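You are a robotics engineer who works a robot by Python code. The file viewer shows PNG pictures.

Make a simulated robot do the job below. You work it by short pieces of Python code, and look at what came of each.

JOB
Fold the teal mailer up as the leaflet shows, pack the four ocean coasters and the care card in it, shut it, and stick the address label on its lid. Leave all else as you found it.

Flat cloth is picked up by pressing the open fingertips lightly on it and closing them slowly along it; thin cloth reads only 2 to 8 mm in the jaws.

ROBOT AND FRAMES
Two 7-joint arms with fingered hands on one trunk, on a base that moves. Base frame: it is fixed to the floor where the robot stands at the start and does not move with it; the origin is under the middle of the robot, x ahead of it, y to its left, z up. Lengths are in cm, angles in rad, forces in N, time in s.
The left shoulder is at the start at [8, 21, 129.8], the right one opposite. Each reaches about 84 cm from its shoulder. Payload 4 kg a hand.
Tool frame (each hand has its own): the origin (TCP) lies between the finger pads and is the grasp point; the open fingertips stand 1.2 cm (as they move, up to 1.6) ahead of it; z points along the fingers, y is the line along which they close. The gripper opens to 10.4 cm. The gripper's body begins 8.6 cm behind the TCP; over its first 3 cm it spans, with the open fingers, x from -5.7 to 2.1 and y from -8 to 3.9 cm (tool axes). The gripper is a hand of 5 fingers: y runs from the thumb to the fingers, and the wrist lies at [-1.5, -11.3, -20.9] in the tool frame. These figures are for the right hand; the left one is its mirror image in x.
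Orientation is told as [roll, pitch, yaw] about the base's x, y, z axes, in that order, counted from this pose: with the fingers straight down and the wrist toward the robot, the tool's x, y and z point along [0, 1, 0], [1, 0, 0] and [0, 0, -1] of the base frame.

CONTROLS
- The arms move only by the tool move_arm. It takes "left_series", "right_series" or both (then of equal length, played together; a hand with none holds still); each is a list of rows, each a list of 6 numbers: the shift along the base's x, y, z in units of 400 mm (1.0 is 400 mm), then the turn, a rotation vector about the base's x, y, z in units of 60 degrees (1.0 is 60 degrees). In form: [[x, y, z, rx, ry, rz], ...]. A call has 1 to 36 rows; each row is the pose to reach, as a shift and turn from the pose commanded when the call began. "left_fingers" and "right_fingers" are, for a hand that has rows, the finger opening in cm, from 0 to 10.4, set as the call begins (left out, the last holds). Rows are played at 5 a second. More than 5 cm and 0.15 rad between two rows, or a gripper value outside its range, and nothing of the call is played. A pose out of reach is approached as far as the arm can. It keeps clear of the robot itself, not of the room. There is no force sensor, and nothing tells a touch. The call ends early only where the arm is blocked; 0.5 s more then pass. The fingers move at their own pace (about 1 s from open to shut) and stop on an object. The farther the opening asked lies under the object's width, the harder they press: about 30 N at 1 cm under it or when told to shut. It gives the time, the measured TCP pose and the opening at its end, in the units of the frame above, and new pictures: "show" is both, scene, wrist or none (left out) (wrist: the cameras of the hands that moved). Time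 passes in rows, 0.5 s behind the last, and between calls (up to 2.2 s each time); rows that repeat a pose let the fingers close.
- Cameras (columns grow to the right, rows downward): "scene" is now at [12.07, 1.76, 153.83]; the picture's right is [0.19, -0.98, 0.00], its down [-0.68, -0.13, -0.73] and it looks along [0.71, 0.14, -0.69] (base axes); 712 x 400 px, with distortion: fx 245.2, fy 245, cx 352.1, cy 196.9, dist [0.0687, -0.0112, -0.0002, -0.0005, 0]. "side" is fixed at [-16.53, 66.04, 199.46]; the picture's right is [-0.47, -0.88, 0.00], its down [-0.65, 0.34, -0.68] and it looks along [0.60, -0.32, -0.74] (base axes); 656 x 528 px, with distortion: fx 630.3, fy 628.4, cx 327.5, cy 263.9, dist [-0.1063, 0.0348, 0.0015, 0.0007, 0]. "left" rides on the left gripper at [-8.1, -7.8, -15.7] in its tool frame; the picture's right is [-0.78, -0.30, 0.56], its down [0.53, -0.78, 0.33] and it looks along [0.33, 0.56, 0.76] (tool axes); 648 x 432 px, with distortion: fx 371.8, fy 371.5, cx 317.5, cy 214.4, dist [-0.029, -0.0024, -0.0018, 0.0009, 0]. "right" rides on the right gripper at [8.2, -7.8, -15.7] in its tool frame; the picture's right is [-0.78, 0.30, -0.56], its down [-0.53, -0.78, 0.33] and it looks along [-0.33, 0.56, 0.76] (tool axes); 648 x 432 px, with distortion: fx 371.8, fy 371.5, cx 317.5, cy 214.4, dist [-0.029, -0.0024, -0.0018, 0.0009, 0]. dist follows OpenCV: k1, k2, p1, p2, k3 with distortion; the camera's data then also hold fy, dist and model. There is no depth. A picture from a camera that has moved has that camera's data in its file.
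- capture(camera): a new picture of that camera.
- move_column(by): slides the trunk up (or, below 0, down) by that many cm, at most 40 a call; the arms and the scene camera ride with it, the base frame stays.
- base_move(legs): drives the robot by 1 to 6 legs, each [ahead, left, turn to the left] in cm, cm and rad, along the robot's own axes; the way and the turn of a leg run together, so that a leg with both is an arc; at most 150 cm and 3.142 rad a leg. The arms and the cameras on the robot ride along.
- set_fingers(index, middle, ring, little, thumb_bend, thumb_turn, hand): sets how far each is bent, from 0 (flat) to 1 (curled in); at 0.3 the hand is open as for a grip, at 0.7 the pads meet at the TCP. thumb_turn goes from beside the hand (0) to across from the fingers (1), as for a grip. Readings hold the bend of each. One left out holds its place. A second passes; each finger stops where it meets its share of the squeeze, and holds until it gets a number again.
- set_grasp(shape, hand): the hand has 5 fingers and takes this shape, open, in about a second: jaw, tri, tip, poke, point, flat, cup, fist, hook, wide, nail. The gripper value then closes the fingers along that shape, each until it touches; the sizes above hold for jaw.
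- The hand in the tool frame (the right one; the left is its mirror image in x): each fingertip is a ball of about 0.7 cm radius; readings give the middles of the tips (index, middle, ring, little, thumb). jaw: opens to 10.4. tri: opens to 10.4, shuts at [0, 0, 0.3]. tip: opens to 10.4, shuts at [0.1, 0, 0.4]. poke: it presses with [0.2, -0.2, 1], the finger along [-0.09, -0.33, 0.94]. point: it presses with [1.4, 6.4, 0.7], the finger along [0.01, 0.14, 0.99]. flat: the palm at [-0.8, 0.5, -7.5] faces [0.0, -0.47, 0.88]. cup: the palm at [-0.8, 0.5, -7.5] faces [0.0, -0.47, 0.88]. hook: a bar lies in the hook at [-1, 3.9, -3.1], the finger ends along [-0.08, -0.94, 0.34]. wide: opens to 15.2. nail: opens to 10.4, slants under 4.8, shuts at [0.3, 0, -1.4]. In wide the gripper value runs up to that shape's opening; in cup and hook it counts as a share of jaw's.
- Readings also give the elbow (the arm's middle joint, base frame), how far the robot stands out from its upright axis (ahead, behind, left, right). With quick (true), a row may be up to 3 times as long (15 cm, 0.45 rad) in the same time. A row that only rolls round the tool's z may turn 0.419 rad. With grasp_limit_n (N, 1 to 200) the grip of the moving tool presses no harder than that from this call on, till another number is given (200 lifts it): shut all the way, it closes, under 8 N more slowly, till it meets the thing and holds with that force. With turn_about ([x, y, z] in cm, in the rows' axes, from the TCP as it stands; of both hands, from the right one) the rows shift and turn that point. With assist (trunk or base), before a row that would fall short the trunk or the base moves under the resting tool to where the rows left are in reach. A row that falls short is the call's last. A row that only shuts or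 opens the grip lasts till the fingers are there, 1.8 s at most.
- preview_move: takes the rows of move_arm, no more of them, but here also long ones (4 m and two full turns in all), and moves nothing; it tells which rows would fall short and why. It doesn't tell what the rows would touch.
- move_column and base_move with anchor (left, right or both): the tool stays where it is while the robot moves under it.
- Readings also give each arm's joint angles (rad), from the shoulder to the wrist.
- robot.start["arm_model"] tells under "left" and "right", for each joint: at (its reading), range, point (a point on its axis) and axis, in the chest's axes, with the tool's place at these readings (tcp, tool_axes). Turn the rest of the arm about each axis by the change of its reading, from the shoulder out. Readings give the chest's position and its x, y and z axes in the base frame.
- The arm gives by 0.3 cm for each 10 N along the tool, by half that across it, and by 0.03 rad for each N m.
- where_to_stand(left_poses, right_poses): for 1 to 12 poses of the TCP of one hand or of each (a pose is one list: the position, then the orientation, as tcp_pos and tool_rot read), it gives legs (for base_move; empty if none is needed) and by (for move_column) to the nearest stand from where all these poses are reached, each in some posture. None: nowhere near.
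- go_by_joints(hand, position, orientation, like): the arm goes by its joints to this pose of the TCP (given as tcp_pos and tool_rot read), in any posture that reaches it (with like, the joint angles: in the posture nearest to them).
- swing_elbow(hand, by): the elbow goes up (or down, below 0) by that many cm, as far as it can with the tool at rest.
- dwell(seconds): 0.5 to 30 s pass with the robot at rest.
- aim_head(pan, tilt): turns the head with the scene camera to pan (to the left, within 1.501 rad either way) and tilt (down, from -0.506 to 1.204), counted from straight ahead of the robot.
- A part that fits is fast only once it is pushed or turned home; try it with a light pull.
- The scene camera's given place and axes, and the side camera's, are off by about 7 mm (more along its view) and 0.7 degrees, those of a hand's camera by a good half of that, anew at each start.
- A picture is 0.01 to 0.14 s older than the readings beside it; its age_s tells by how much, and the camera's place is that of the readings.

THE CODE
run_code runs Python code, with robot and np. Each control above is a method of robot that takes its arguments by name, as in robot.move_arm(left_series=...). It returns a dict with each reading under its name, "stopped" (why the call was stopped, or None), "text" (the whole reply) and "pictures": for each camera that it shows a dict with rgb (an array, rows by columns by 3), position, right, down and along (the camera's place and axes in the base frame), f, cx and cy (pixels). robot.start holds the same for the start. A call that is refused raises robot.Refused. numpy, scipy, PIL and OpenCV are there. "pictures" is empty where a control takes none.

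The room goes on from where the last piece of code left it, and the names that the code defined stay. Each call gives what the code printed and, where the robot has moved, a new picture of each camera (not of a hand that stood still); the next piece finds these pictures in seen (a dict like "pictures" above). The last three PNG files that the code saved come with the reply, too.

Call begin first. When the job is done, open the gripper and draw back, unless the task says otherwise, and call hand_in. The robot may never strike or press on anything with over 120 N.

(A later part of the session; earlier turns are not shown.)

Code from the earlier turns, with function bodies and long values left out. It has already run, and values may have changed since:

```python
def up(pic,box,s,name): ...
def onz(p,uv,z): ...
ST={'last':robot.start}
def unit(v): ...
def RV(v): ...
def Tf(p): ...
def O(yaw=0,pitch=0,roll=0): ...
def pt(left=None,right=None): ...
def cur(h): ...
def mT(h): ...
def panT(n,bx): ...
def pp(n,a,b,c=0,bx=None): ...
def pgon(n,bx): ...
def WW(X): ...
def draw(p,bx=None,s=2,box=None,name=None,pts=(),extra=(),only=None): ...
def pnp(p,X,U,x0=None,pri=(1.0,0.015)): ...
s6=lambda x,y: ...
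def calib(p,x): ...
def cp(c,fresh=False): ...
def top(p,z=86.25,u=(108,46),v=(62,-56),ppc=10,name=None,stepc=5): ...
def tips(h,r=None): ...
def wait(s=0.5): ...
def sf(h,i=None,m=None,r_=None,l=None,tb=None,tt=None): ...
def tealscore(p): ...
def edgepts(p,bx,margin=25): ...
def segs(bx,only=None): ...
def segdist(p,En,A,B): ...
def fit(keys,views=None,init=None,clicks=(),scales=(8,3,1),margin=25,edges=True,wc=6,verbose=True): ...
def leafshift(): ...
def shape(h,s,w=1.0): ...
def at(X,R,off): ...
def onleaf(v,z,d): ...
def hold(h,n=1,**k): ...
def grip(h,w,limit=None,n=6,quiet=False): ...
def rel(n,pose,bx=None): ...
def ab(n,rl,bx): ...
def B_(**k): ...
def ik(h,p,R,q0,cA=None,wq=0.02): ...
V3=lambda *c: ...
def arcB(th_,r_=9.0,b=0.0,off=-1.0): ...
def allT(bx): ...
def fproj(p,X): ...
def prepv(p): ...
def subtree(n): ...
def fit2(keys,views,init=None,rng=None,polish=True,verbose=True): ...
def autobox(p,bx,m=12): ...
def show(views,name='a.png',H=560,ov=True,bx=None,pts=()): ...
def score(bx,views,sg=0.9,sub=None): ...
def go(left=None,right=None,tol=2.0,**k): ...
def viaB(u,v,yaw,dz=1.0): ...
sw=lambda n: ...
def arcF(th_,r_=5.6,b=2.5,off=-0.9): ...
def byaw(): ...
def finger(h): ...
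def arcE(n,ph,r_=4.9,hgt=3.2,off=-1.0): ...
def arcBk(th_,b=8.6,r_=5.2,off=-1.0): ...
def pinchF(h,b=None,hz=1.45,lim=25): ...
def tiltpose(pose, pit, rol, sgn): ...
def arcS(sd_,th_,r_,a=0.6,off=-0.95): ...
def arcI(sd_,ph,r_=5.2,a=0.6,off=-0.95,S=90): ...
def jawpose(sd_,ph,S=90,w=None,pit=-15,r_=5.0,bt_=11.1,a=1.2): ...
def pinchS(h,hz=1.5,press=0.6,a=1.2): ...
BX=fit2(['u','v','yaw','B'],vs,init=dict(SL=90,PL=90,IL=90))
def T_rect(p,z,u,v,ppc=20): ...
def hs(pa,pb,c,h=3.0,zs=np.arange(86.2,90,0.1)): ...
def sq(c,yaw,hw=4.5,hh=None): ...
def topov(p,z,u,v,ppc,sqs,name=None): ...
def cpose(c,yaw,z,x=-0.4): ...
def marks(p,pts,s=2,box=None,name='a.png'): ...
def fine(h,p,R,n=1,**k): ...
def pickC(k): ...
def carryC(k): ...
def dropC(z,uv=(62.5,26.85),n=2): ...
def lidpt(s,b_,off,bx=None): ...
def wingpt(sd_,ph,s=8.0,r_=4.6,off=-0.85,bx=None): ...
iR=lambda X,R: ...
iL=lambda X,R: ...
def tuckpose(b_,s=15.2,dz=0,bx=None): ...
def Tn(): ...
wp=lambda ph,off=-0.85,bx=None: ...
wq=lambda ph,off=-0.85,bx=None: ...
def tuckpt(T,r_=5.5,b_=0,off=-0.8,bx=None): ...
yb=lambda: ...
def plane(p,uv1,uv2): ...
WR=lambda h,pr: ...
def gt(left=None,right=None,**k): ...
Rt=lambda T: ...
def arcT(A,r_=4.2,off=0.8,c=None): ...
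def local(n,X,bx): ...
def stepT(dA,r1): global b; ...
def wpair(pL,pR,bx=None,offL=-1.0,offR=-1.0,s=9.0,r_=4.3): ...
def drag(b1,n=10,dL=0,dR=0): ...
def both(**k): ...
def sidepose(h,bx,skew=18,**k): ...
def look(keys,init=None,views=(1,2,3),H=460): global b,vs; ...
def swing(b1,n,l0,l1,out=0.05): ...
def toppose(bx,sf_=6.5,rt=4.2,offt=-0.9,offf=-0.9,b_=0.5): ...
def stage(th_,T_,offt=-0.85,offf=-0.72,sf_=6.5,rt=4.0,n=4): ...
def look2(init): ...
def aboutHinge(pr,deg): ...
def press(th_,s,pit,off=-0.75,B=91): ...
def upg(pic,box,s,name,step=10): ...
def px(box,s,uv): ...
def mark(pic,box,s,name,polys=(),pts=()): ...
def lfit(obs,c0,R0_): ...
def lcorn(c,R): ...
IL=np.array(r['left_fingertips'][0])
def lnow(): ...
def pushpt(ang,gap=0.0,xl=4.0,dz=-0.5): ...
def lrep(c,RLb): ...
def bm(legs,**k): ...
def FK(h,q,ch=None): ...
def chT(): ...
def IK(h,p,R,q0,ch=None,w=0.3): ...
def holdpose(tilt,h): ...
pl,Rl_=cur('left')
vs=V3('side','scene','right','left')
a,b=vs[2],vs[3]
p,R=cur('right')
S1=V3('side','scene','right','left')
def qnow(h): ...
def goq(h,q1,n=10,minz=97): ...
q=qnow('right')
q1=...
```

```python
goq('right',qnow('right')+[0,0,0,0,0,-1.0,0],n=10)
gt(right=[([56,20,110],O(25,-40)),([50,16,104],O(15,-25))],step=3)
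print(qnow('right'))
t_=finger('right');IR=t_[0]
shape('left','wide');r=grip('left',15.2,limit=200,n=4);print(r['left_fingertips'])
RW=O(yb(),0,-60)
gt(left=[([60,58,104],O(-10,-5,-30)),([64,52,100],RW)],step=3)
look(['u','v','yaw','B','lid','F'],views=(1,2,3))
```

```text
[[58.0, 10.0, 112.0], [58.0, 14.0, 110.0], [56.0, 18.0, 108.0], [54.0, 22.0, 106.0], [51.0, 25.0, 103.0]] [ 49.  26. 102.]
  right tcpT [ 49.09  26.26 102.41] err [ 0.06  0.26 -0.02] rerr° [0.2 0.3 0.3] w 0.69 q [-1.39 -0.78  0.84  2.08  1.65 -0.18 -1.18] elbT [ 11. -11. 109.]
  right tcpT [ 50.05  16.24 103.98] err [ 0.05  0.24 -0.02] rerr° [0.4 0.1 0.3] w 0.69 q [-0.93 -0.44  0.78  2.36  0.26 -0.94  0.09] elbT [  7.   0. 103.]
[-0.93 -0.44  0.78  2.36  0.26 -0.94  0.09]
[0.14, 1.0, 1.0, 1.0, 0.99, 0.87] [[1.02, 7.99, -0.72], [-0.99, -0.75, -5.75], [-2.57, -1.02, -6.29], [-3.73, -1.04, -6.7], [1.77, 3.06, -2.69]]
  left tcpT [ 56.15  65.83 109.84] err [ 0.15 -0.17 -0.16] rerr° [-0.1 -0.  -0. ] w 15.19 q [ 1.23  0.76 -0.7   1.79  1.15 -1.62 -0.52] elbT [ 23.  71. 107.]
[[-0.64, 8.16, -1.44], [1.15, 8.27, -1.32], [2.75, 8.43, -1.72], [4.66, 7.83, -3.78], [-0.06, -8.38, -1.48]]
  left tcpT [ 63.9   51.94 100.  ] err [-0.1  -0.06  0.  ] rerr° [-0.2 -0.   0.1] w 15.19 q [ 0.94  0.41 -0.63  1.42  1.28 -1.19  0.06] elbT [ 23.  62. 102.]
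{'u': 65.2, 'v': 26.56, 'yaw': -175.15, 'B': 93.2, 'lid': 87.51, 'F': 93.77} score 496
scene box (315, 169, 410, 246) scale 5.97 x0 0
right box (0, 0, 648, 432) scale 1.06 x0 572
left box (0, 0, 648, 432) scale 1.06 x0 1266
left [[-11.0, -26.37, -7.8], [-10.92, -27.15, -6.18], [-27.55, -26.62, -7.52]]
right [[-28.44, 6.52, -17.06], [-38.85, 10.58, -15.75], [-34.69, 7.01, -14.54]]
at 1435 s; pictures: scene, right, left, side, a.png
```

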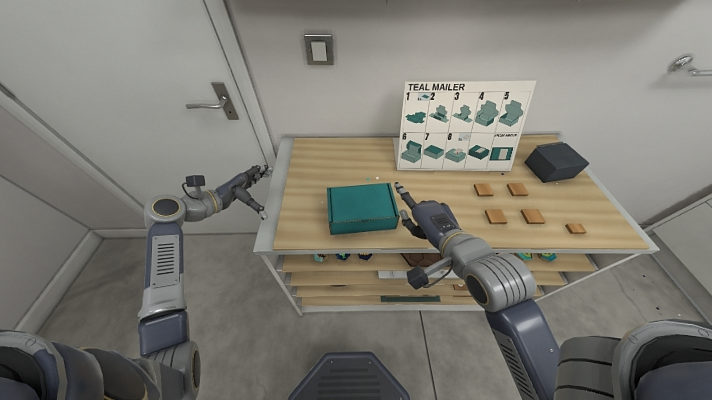

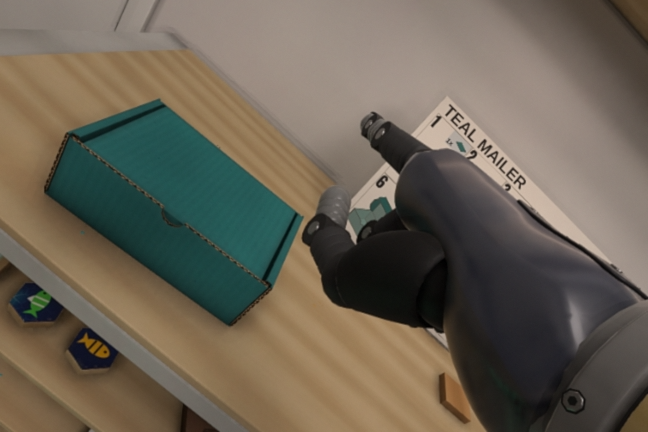

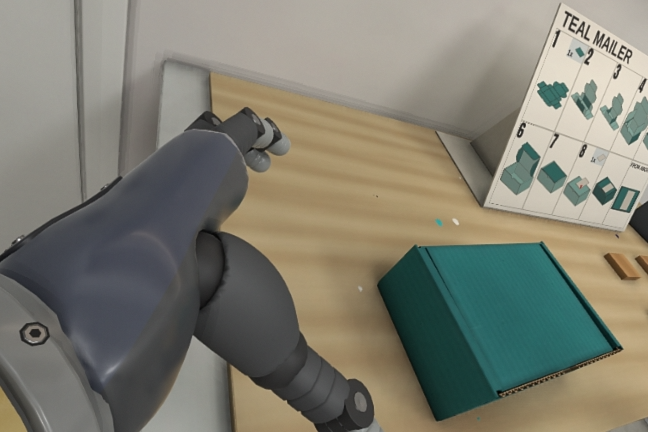

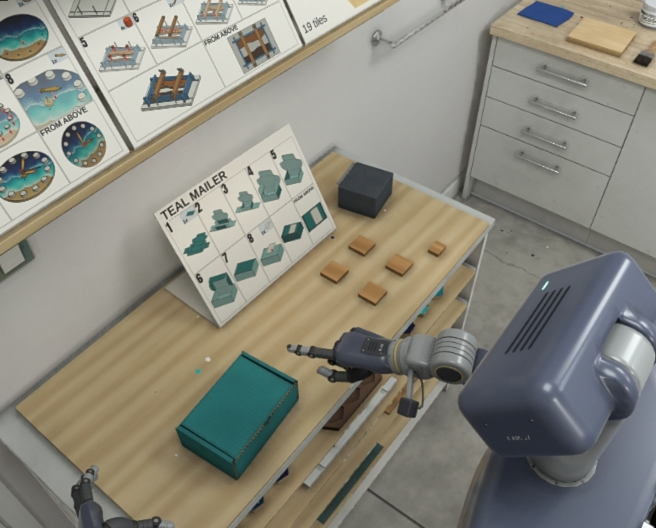

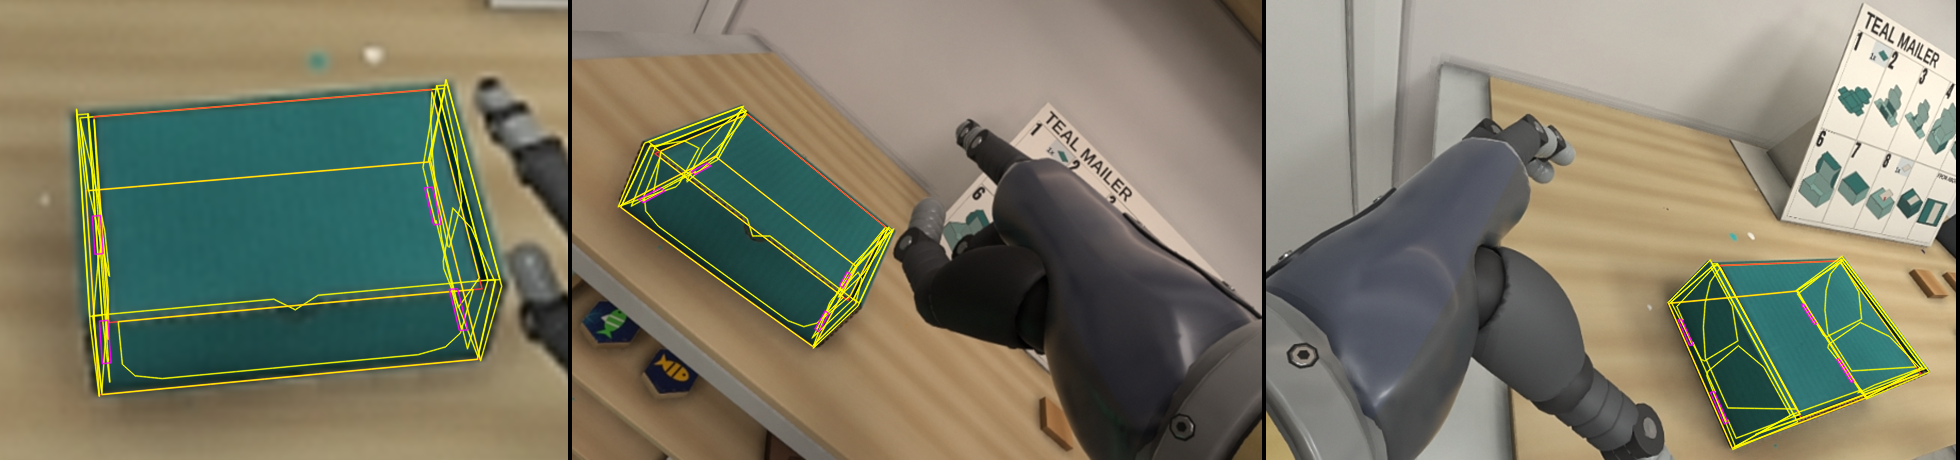

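```python
def lgrip(out=0.,bx=None): return at(pp('base',0,-9.4-out,4.9+0.55*out,bx),O((bx or BX)['yaw']+180,0,-62),[-0.3,0,-1.0])
pt(left=[lgrip(6),lgrip(0)]);print(WR('left',lgrip(0)))
gt(left=[lgrip(8),lgrip(3)],step=2);fine('left',*lgrip(0),step=0.7)
print([local('base',t,BX).tolist() for t in tips('left')])
vs=V3('side','scene','right','left');mark(vs[0],(120,330,340,528),5,'zs.png');mark(vs[3],(150,60,648,432),2.5,'zb.png')
```

```text
every row is in reach
left fingertips at the last pose, as now bent (base frame): [[49.5, 64.5, 91.7], [49.3, 65.2, 90.2], [48.8, 66.2, 89.0], [46.9, 68.3, 88.3], [35.0, 56.4, 91.3]]
[51.51 53.45 99.  ]
  left tcpT [64.18 38.33 92.24] err [ 0.02 -0.    0.07] rerr° [0.  0.2 0.1] w 15.19 q [ 0.72  0.25 -0.75  1.33  1.25 -0.81  0.01] elbT [ 21.  58. 101.]
fine left [64.49 35.24 90.65] want [64.42 35.35 90.52]
[[-8.23, -9.5, 5.52], [-8.33, -10.24, 3.88], [-8.49, -11.34, 2.66], [-7.89, -14.06, 1.94], [8.3, -9.98, 4.98]]
at 1440 s; pictures: scene, left, side, zs.png, zb.png
```

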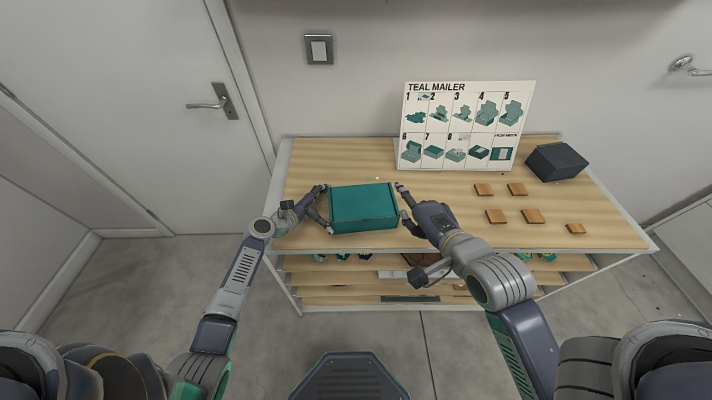

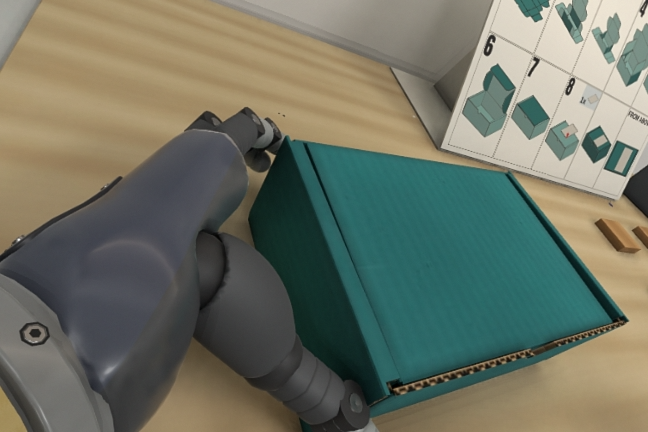

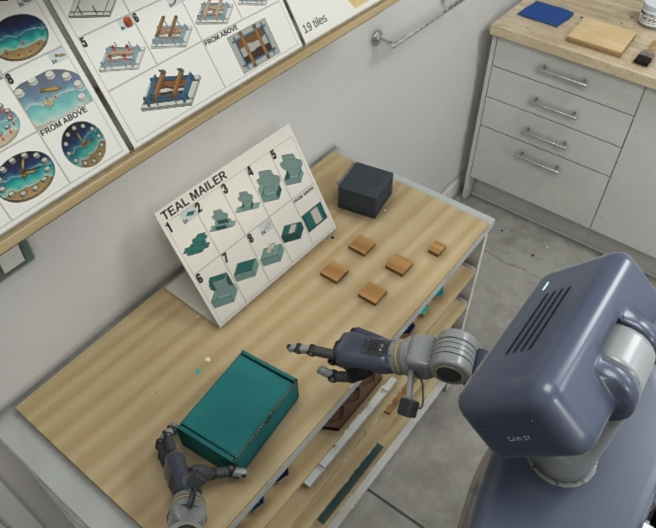

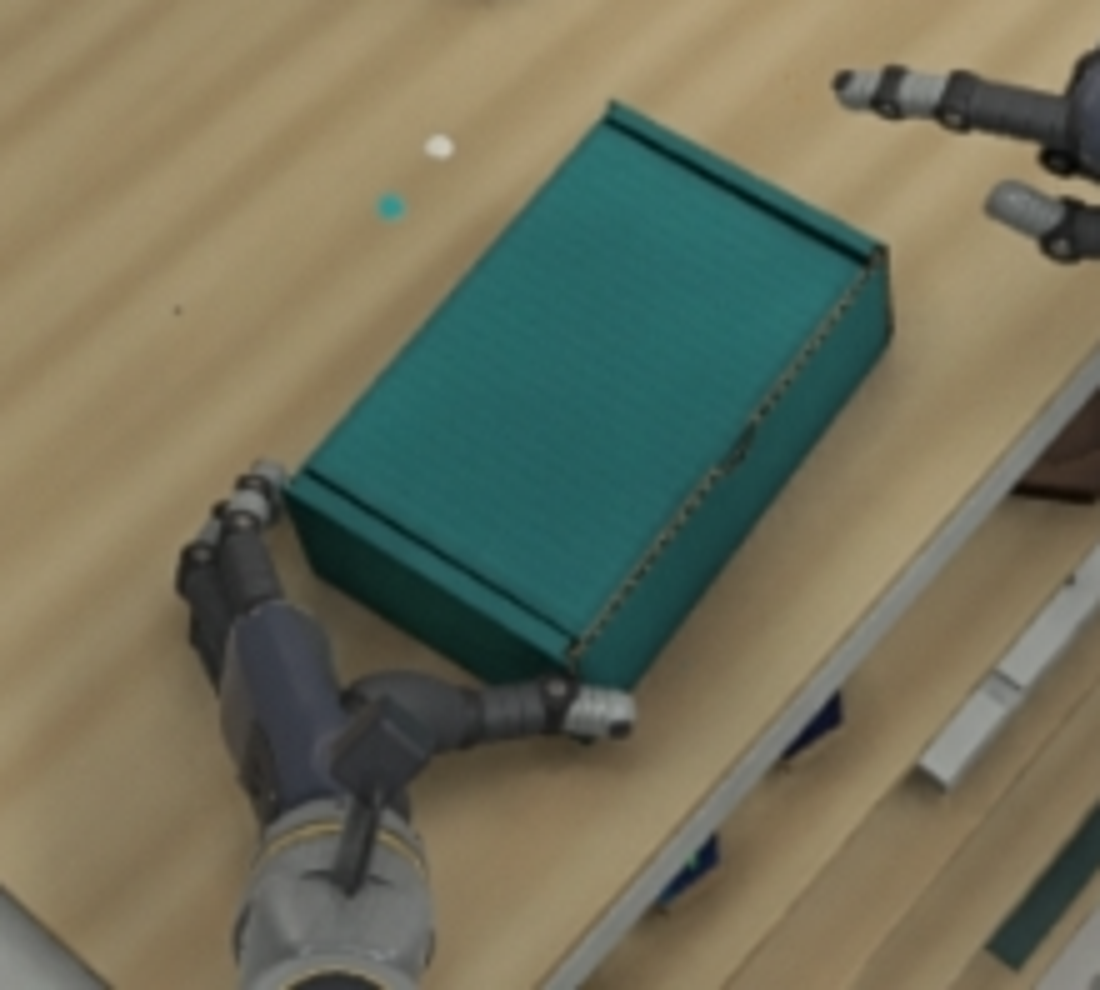

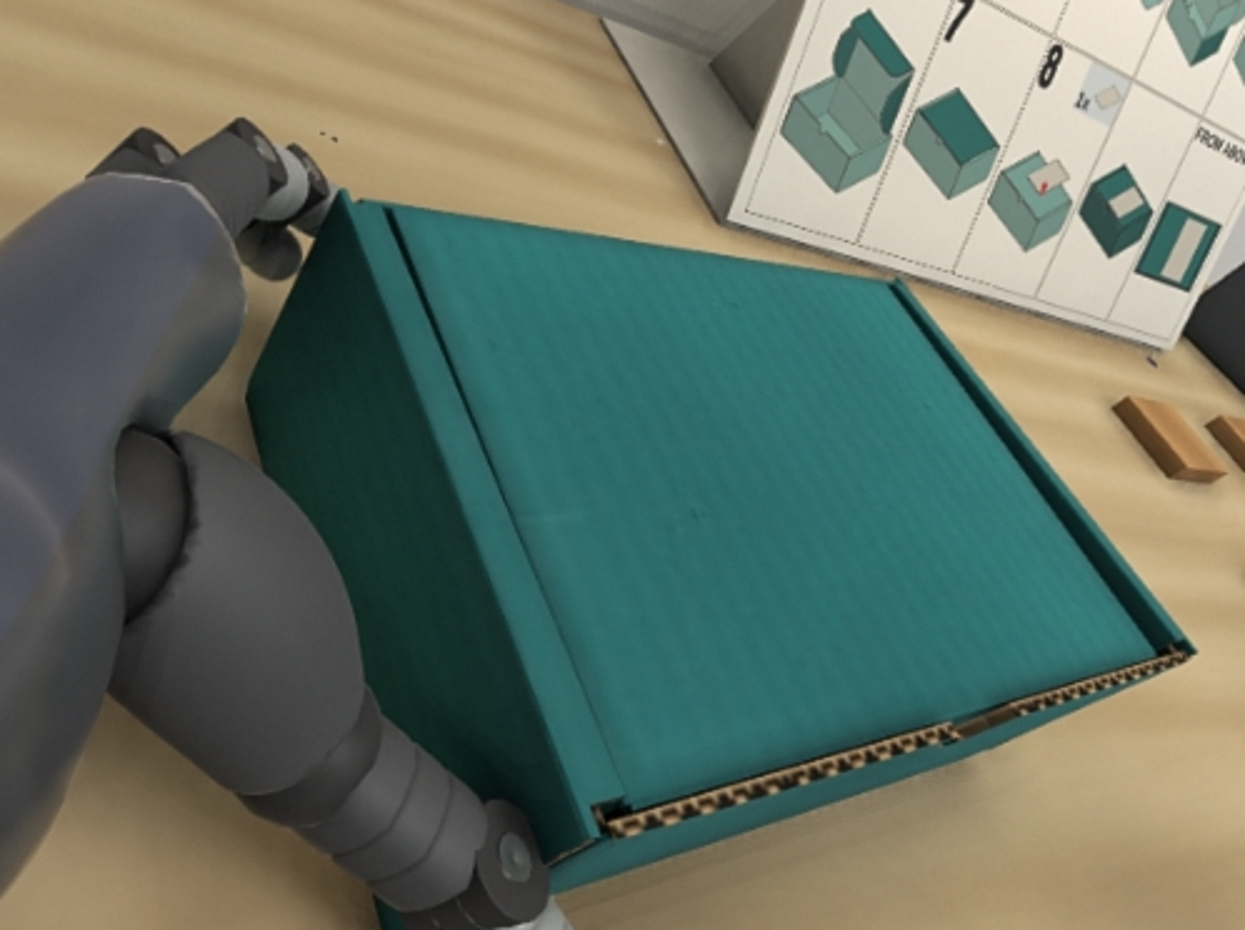

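```python
r=grip('left',12.0,limit=7,n=10);print([local('base',t,BX).tolist() for t in tips('left')])
r=sf('right',0);r=sf('right',0);IR=np.array(r['right_fingertips'][0]);print(r['right_fingertips'])
RN=O(yb()+8,-25)
XN=pp('base',10.5,0,6.9)
pt(right=[at(XN+[-2,-3,4],RN,IR),at(XN,RN,IR),at(pp('base',7.2,0,6.9),RN,IR),at(pp('base',7.2,0,10),RN,IR)])
gt(right=[at(XN+[-2,-3,4],RN,IR),at(XN,RN,IR)],step=2)
look(['u','v','yaw'],views=(0,2,3));print(local('base',tips('right')[0],b),local('base',tips('right')[4],b))
mark(vs[2],(200,60,450,260),5,'za.png',[],[tips('right')[0]])
```

```text
left tcpT [64.55 35.27 90.66] err [0.12 0.04 0.07] rerr° [0.1 0.1 0.1] w 11.64 q [ 0.63  0.25 -0.77  1.28  1.27 -0.69  0.  ] elbT [ 22.  57. 101.]
[[-6.56, -8.25, 4.91], [-6.34, -8.96, 3.28], [-6.15, -9.97, 1.87], [-5.7, -12.28, 1.42], [6.41, -8.73, 4.46]]
[[1.13, 9.56, -2.46], [-0.99, -0.75, -5.75], [-2.57, -1.02, -6.29], [-3.73, -1.04, -6.7], [1.77, 3.06, -2.69]]
every row is in reach
right fingertips at the last pose, as now bent (base frame): [[41.0, 48.7, 96.3], [33.9, 40.3, 94.9], [34.5, 38.8, 95.2], [35.1, 37.7, 95.6], [35.9, 45.4, 93.7]]
  right tcpT [47.42 23.16 86.87] err [-0.11  0.16 -0.11] rerr° [0.2 0.2 0.3] w 5.08 q [-0.38 -0.49 -0.07  1.89 -0.56 -0.37  0.6 ] elbT [  2.   5. 104.]
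{'u': 65.34, 'v': 24.71, 'yaw': -169.06} score 358
side box (172, 333, 312, 483) scale 3.07 x0 0
right box (0, 0, 648, 432) scale 1.06 x0 433
left box (0, 0, 648, 432) scale 1.06 x0 1127
left [[-12.52, -9.77, 2.22], [-12.5, -10.36, 3.77], [-25.81, -11.36, 2.6]]
right [[-30.69, -3.29, 0.24], [-41.35, -0.74, 1.53], [-36.73, -3.7, 2.72]]
[10.29 -3.29  6.77] [16.31 -3.7   4.25]
at 1447 s; pictures: scene, right, left, side, a.png, za.png
```

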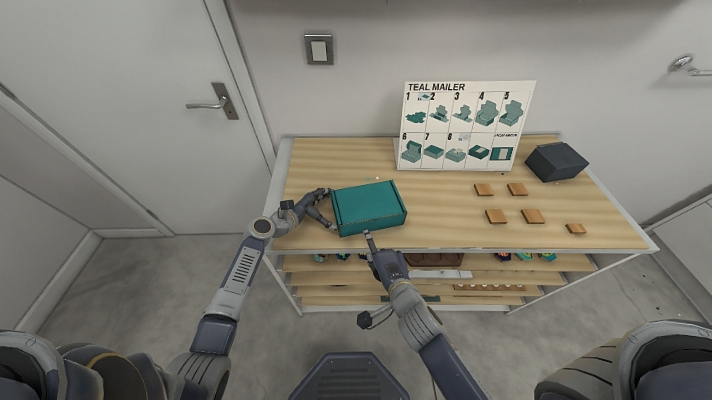

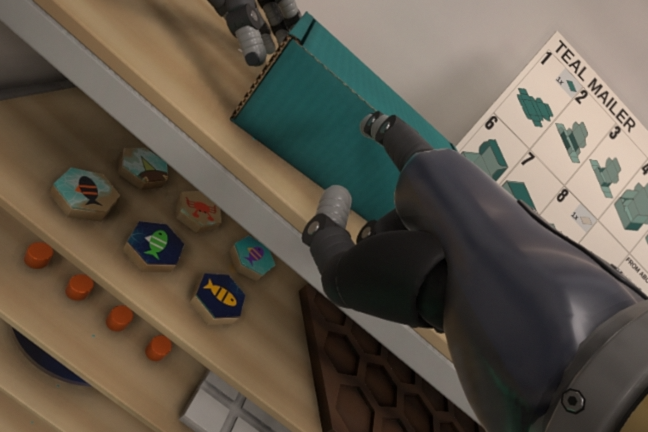

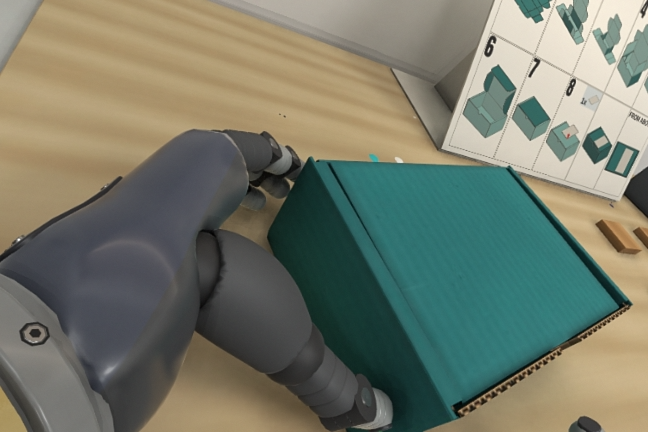

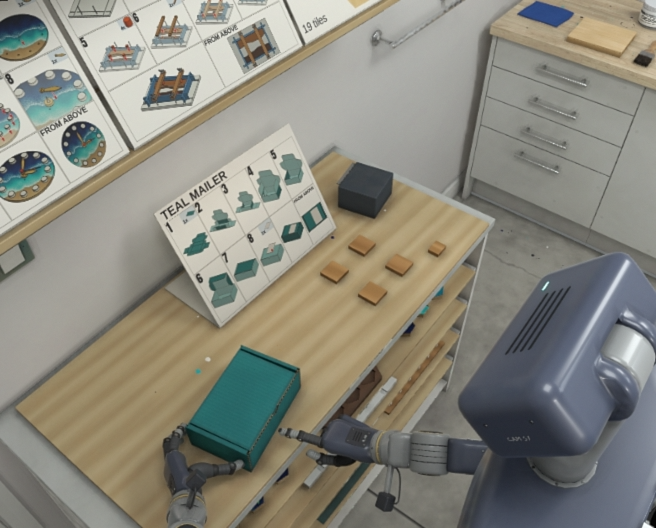

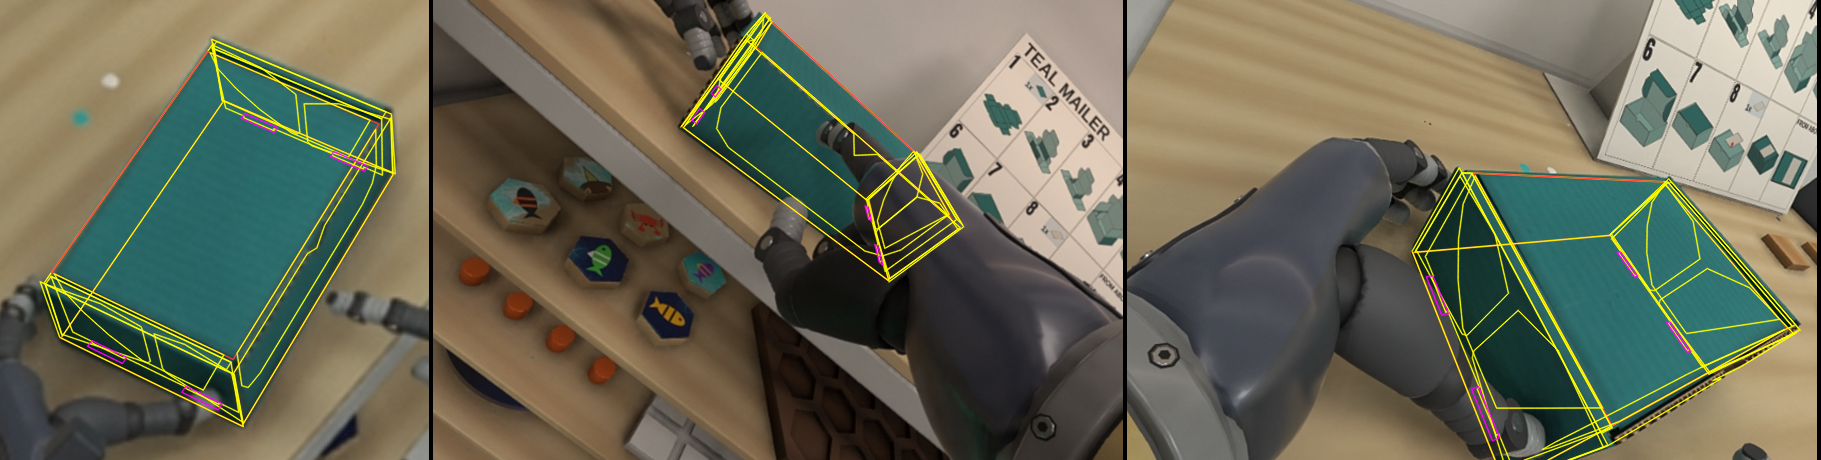

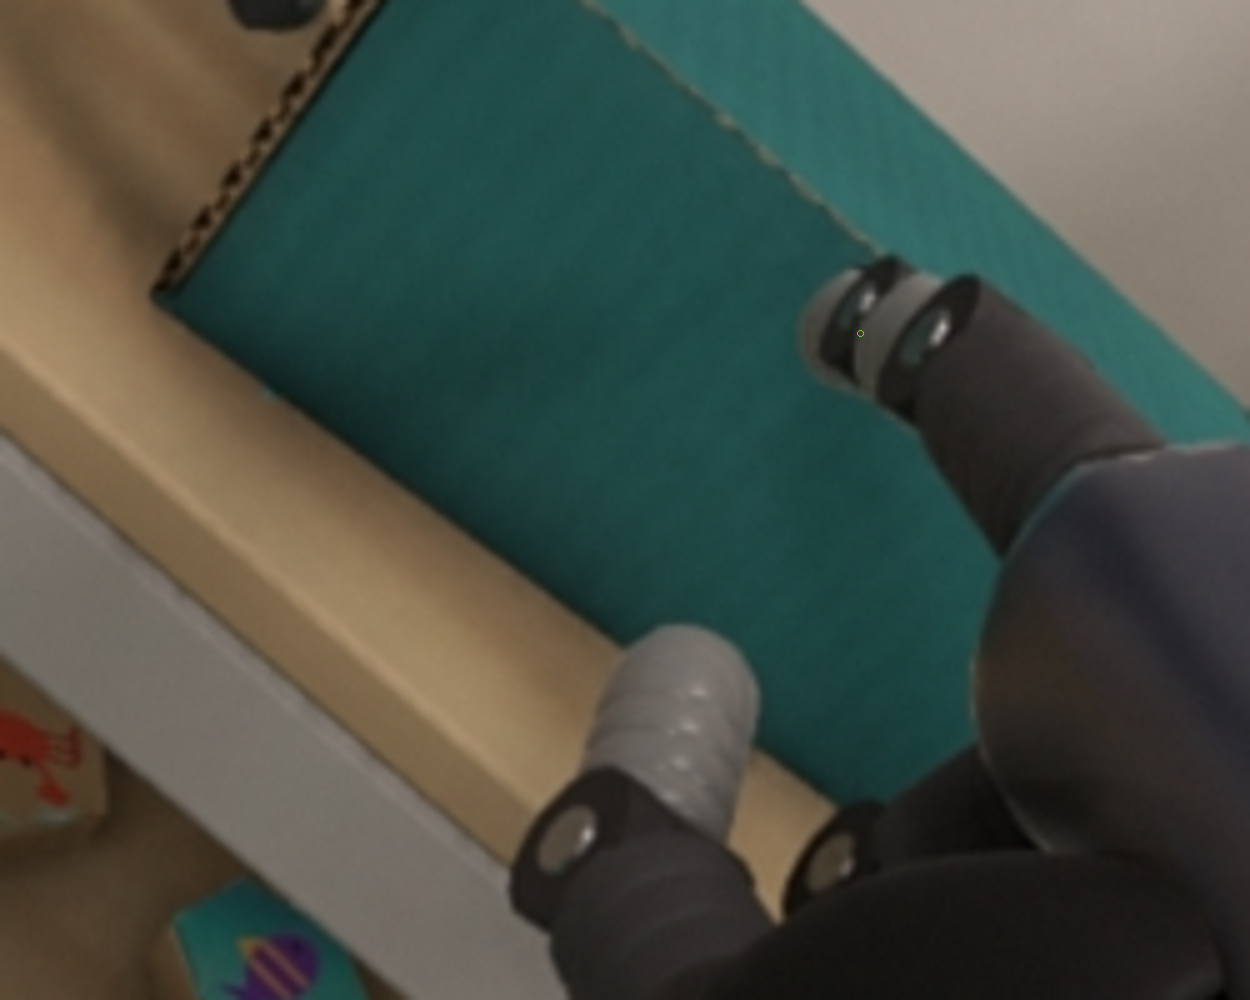

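```python
BX.update(b)
p,R=cur('left');gt(left=[(p+[0,4,2],R),(p+[0,10,11],O(yb(),0,-35))],step=2.5)
shape('left','jaw');r=grip('left',8.6,limit=200,n=5);tl=np.array(r['left_fingertips']);print(tl)
def lpress(z,bx=None,bb=-10.3,lean=25,a0=0):
    bx=bx or BX;d=unit(tl[0]-tl[4]);R=O(bx['yaw']+180,0,-lean);want=-panT('base',bx)[0][:,0]
    v=R@d;ax=np.cross(v,want);R=RV(ax/np.linalg.norm(ax)*np.arcsin(np.linalg.norm(ax)))@R
    X=pp('base',a0,bb,0,bx);X[2]=z
    return at(X,R,(tl[0]+tl[4])/2)
pt(left=[lpress(98),lpress(94)]);print(WR('left',lpress(94)))
gt(left=[lpress(98)],step=2);fine('left',*lpress(95.2),step=0.7)
look(['u','v','yaw'],views=(0,2,3));print([local('base',t,b).tolist() for t in tips('left')])
mark(vs[3],(100,60,648,432),2.5,'zb.png',[],[tips('left')[0],tips('left')[4]])
```

```text
left tcpT [ 64.51  45.13 101.77] err [ 0.08 -0.09  0.18] rerr° [-0.3 -0.2  0.1] w 11.85 q [ 0.73  0.46 -0.79  1.75  0.58 -1.22  0.61] elbT [ 25.  62. 102.]
  left tcpT [ 64.47  45.08 101.83] err [ 0.04 -0.15  0.24] rerr° [-0.3 -0.2  0.1] w 8.64 q [ 0.73  0.46 -0.79  1.75  0.58 -1.22  0.61] elbT [ 26.  61. 102.]
[[-0.53  5.03  0.36]
 [ 1.07  5.03  0.45]
 [ 2.69  5.08  0.03]
 [ 4.24  4.98 -1.56]
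 [ 0.02 -5.09  0.29]]
every row is in reach
left fingertips at the last pose, as now bent (base frame): [[46.3, 61.6, 94.0], [45.3, 62.8, 93.3], [44.4, 64.1, 93.0], [43.0, 65.5, 93.7], [38.2, 55.6, 94.0]]
[ 50.21  42.43 112.68]
  left tcpT [63.4  35.03 98.14] err [ 0.07 -0.16 -0.05] rerr° [-0.2  0.1 -0.3] w 8.63 q [ 0.4   0.5  -0.91  1.7   0.18 -1.27  1.01] elbT [ 29.  59. 103.]
fine left [63.34 35.29 95.44] want [63.33 35.19 95.39]
{'u': 65.29, 'v': 24.61, 'yaw': -167.77} score 290
side box (173, 333, 312, 483) scale 3.07 x0 0
right box (0, 0, 648, 432) scale 1.06 x0 430
left box (0, 0, 648, 432) scale 1.06 x0 1124
left [[-14.99, -10.34, -1.8], [-15.04, -11.75, -1.04], [-25.12, -10.62, -1.88]]
right [[-30.55, -3.49, 0.26], [-41.26, -1.2, 1.55], [-36.57, -4.04, 2.74]]
[[-5.4, -10.34, 8.89], [-5.35, -11.75, 8.13], [-5.35, -13.39, 7.82], [-5.22, -15.47, 8.61], [4.73, -10.62, 8.92]]
at 1457 s; pictures: scene, left, side, a.png, zb.png
```

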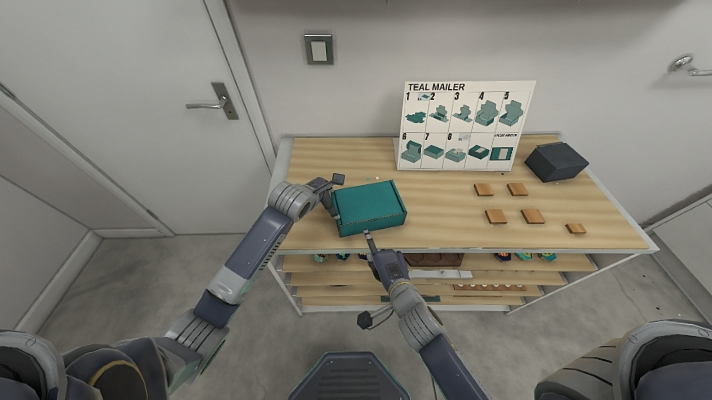

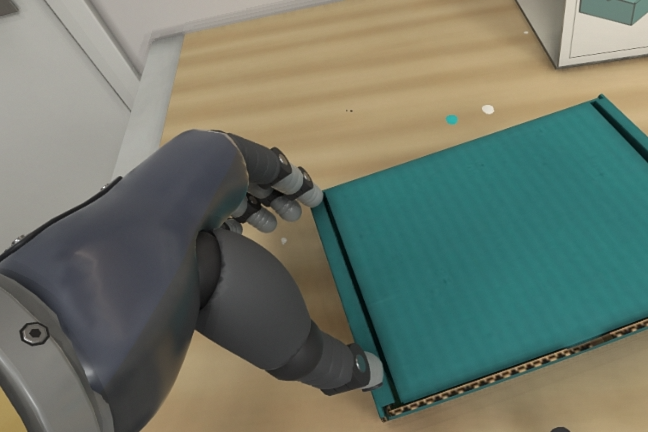

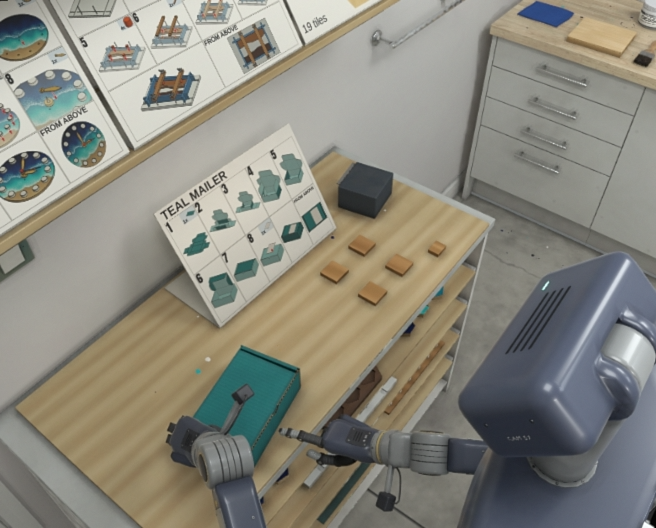

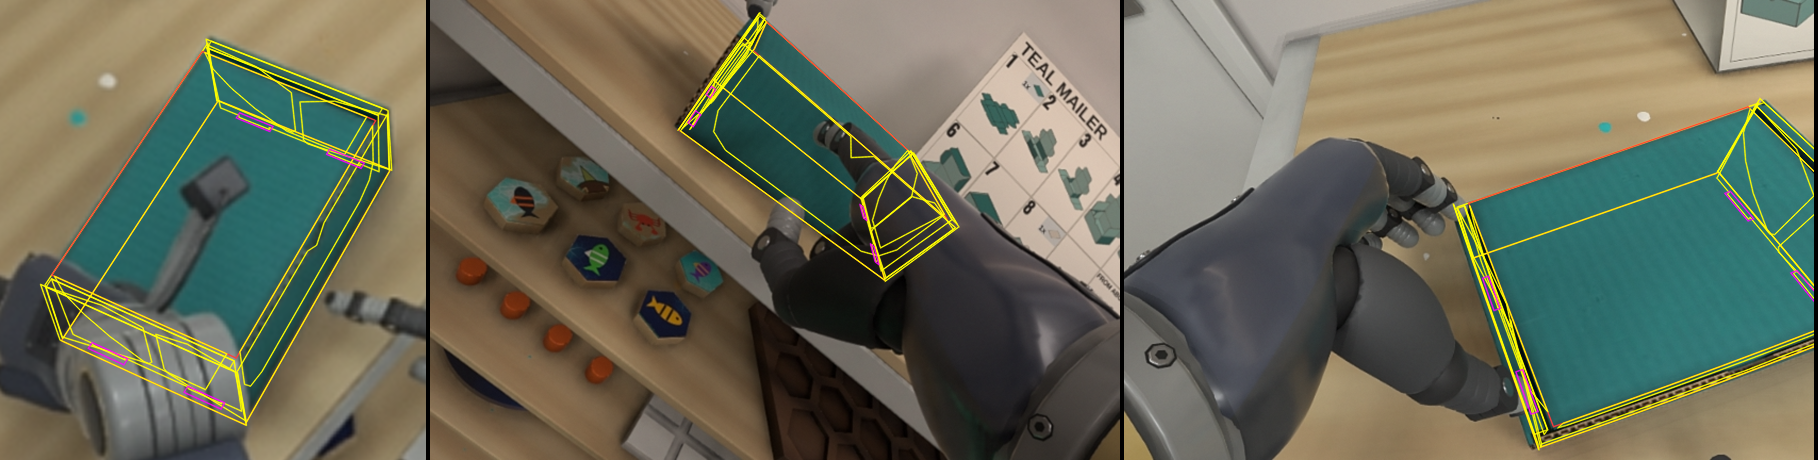

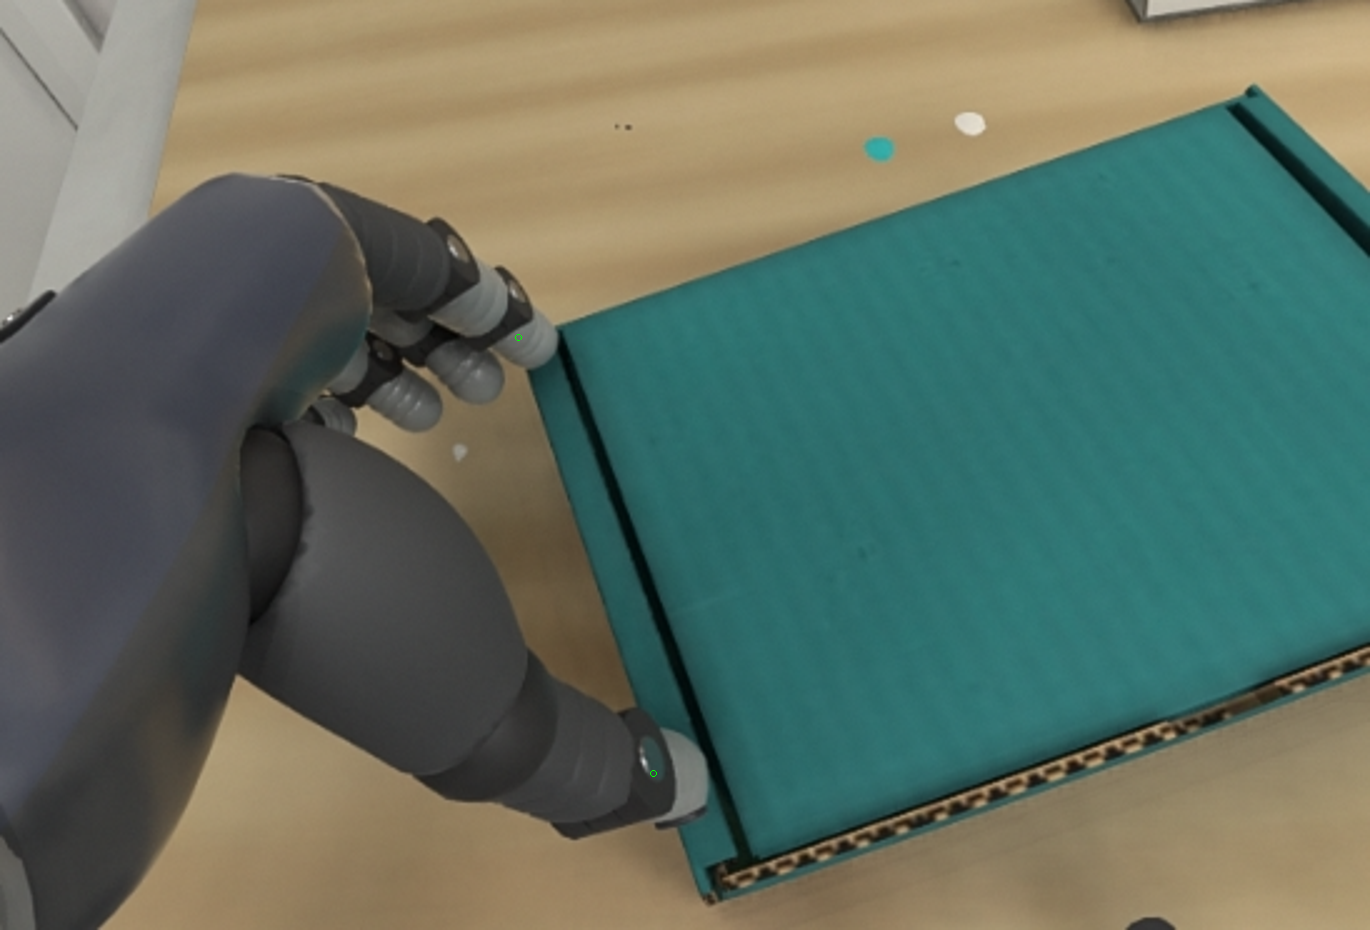

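```python
pic=vs[3];f_=lambda uv,z=93.6:Tf(onz(pic,px((100,60),2.5,uv),z))
pts={'FLout':(705,900),'RRout':(1257,86),'wallout1':(530,375),'wallout2':(680,835),'wallin1':(562,345),'wallin2':(738,855),'notchL_in':(1168,722),'notchR_in':(1280,682),'F_in_L':(745,868),'F_out_L':(745,884),'hingeL':(562,326),'hingeR':(1228,107)}
for k,uv in pts.items(): print(k,f_(uv).round(2),local('base',f_(uv),BX),local('base',f_(uv),b))
```

```text
FLout [56.4  33.41 93.6 ] [  7.13 -10.24   7.25] [  6.82 -10.49   7.25]
RRout [73.83 15.88 93.6 ] [-6.67 10.28  7.25] [-6.5  10.34  7.25]
wallout1 [68.34 35.89 93.6 ] [ -5.07 -10.41   7.25] [ -5.38 -10.38   7.25]
wallout2 [57.53 33.71 93.6 ] [  5.96 -10.32   7.25] [  5.66 -10.53   7.25]
wallin1 [69.1  35.01 93.6 ] [-5.64 -9.4   7.25] [-5.92 -9.36  7.25]
wallin2 [57.09 32.69 93.6 ] [ 6.59 -9.4   7.25] [ 6.3  -9.63  7.25]
notchL_in [58.53 24.42 93.6 ] [ 6.74 -1.01  7.25] [ 6.65 -1.25  7.25]
notchR_in [58.97 22.2  93.6 ] [6.73 1.26 7.25] [6.68 1.02 7.25]
F_in_L [56.86 32.6  93.6 ] [ 6.83 -9.36  7.25] [ 6.54 -9.59  7.25]
F_out_L [56.6  32.65 93.6 ] [ 7.08 -9.45  7.25] [ 6.79 -9.7   7.25]
hingeL [69.69 34.96 93.6 ] [-6.21 -9.24  7.25] [-6.49 -9.18  7.25]
hingeR [73.27 16.89 93.6 ] [-6.3   9.18  7.25] [-6.16  9.24  7.25]
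at 1457 s; pictures: none, as the robot has not moved
```

```python
BX['u']=65.15
for z in (94.4,94.1,93.85):
    gt(left=[lpress(z,bb=-10.25)],step=0.2,quiet=True);print(z,(mT('left')[0]-cur('left')[0]).round(2),tips('left')[[0,4],2].round(2))
RN=O(yb()+3,-25)
def npose(a_,z,b_=0.1):
    X=pp('base',a_,b_,0);X[2]=z;return at(X,RN,IR)
gt(right=[npose(10,93.3)],step=1);fine('right',*npose(8.1,93.15),step=0.5)
vs=V3('side','scene','right','left');print(local('base',tips('right')[0],BX),tips('right')[0])
mark(vs[2],(300,70,440,190),8,'za.png',[],[tips('right')[0]]);mark(vs[3],(500,280,648,420),7,'zb.png',[],[tips('right')[0]]);mark(vs[1],(330,190,410,250),12,'zc.png',[],[tips('right')[0]])
```

```text
94.4 [-0.04  0.18 -0.01] [94.38 94.41]
94.1 [-0.    0.04  0.22] [94.33 94.32]
93.85 [ 0.03 -0.05  0.39] [94.3  94.27]
  right tcpT [48.15 19.95 87.06] err [-0.07  0.17  0.03] rerr° [ 0.2 -0.1  0.3] w 5.08 q [-0.57 -0.53  0.16  1.89 -0.36 -0.32  0.49] elbT [  3.   2. 105.]
fine right [50.08 20.3  86.79] want [50.09 20.14 86.88]
[ 8.11 -0.07  6.74] [57.18 23.24 93.09]
at 1463 s; pictures: scene, right, left, side, za.png, zb.png, zc.png
```

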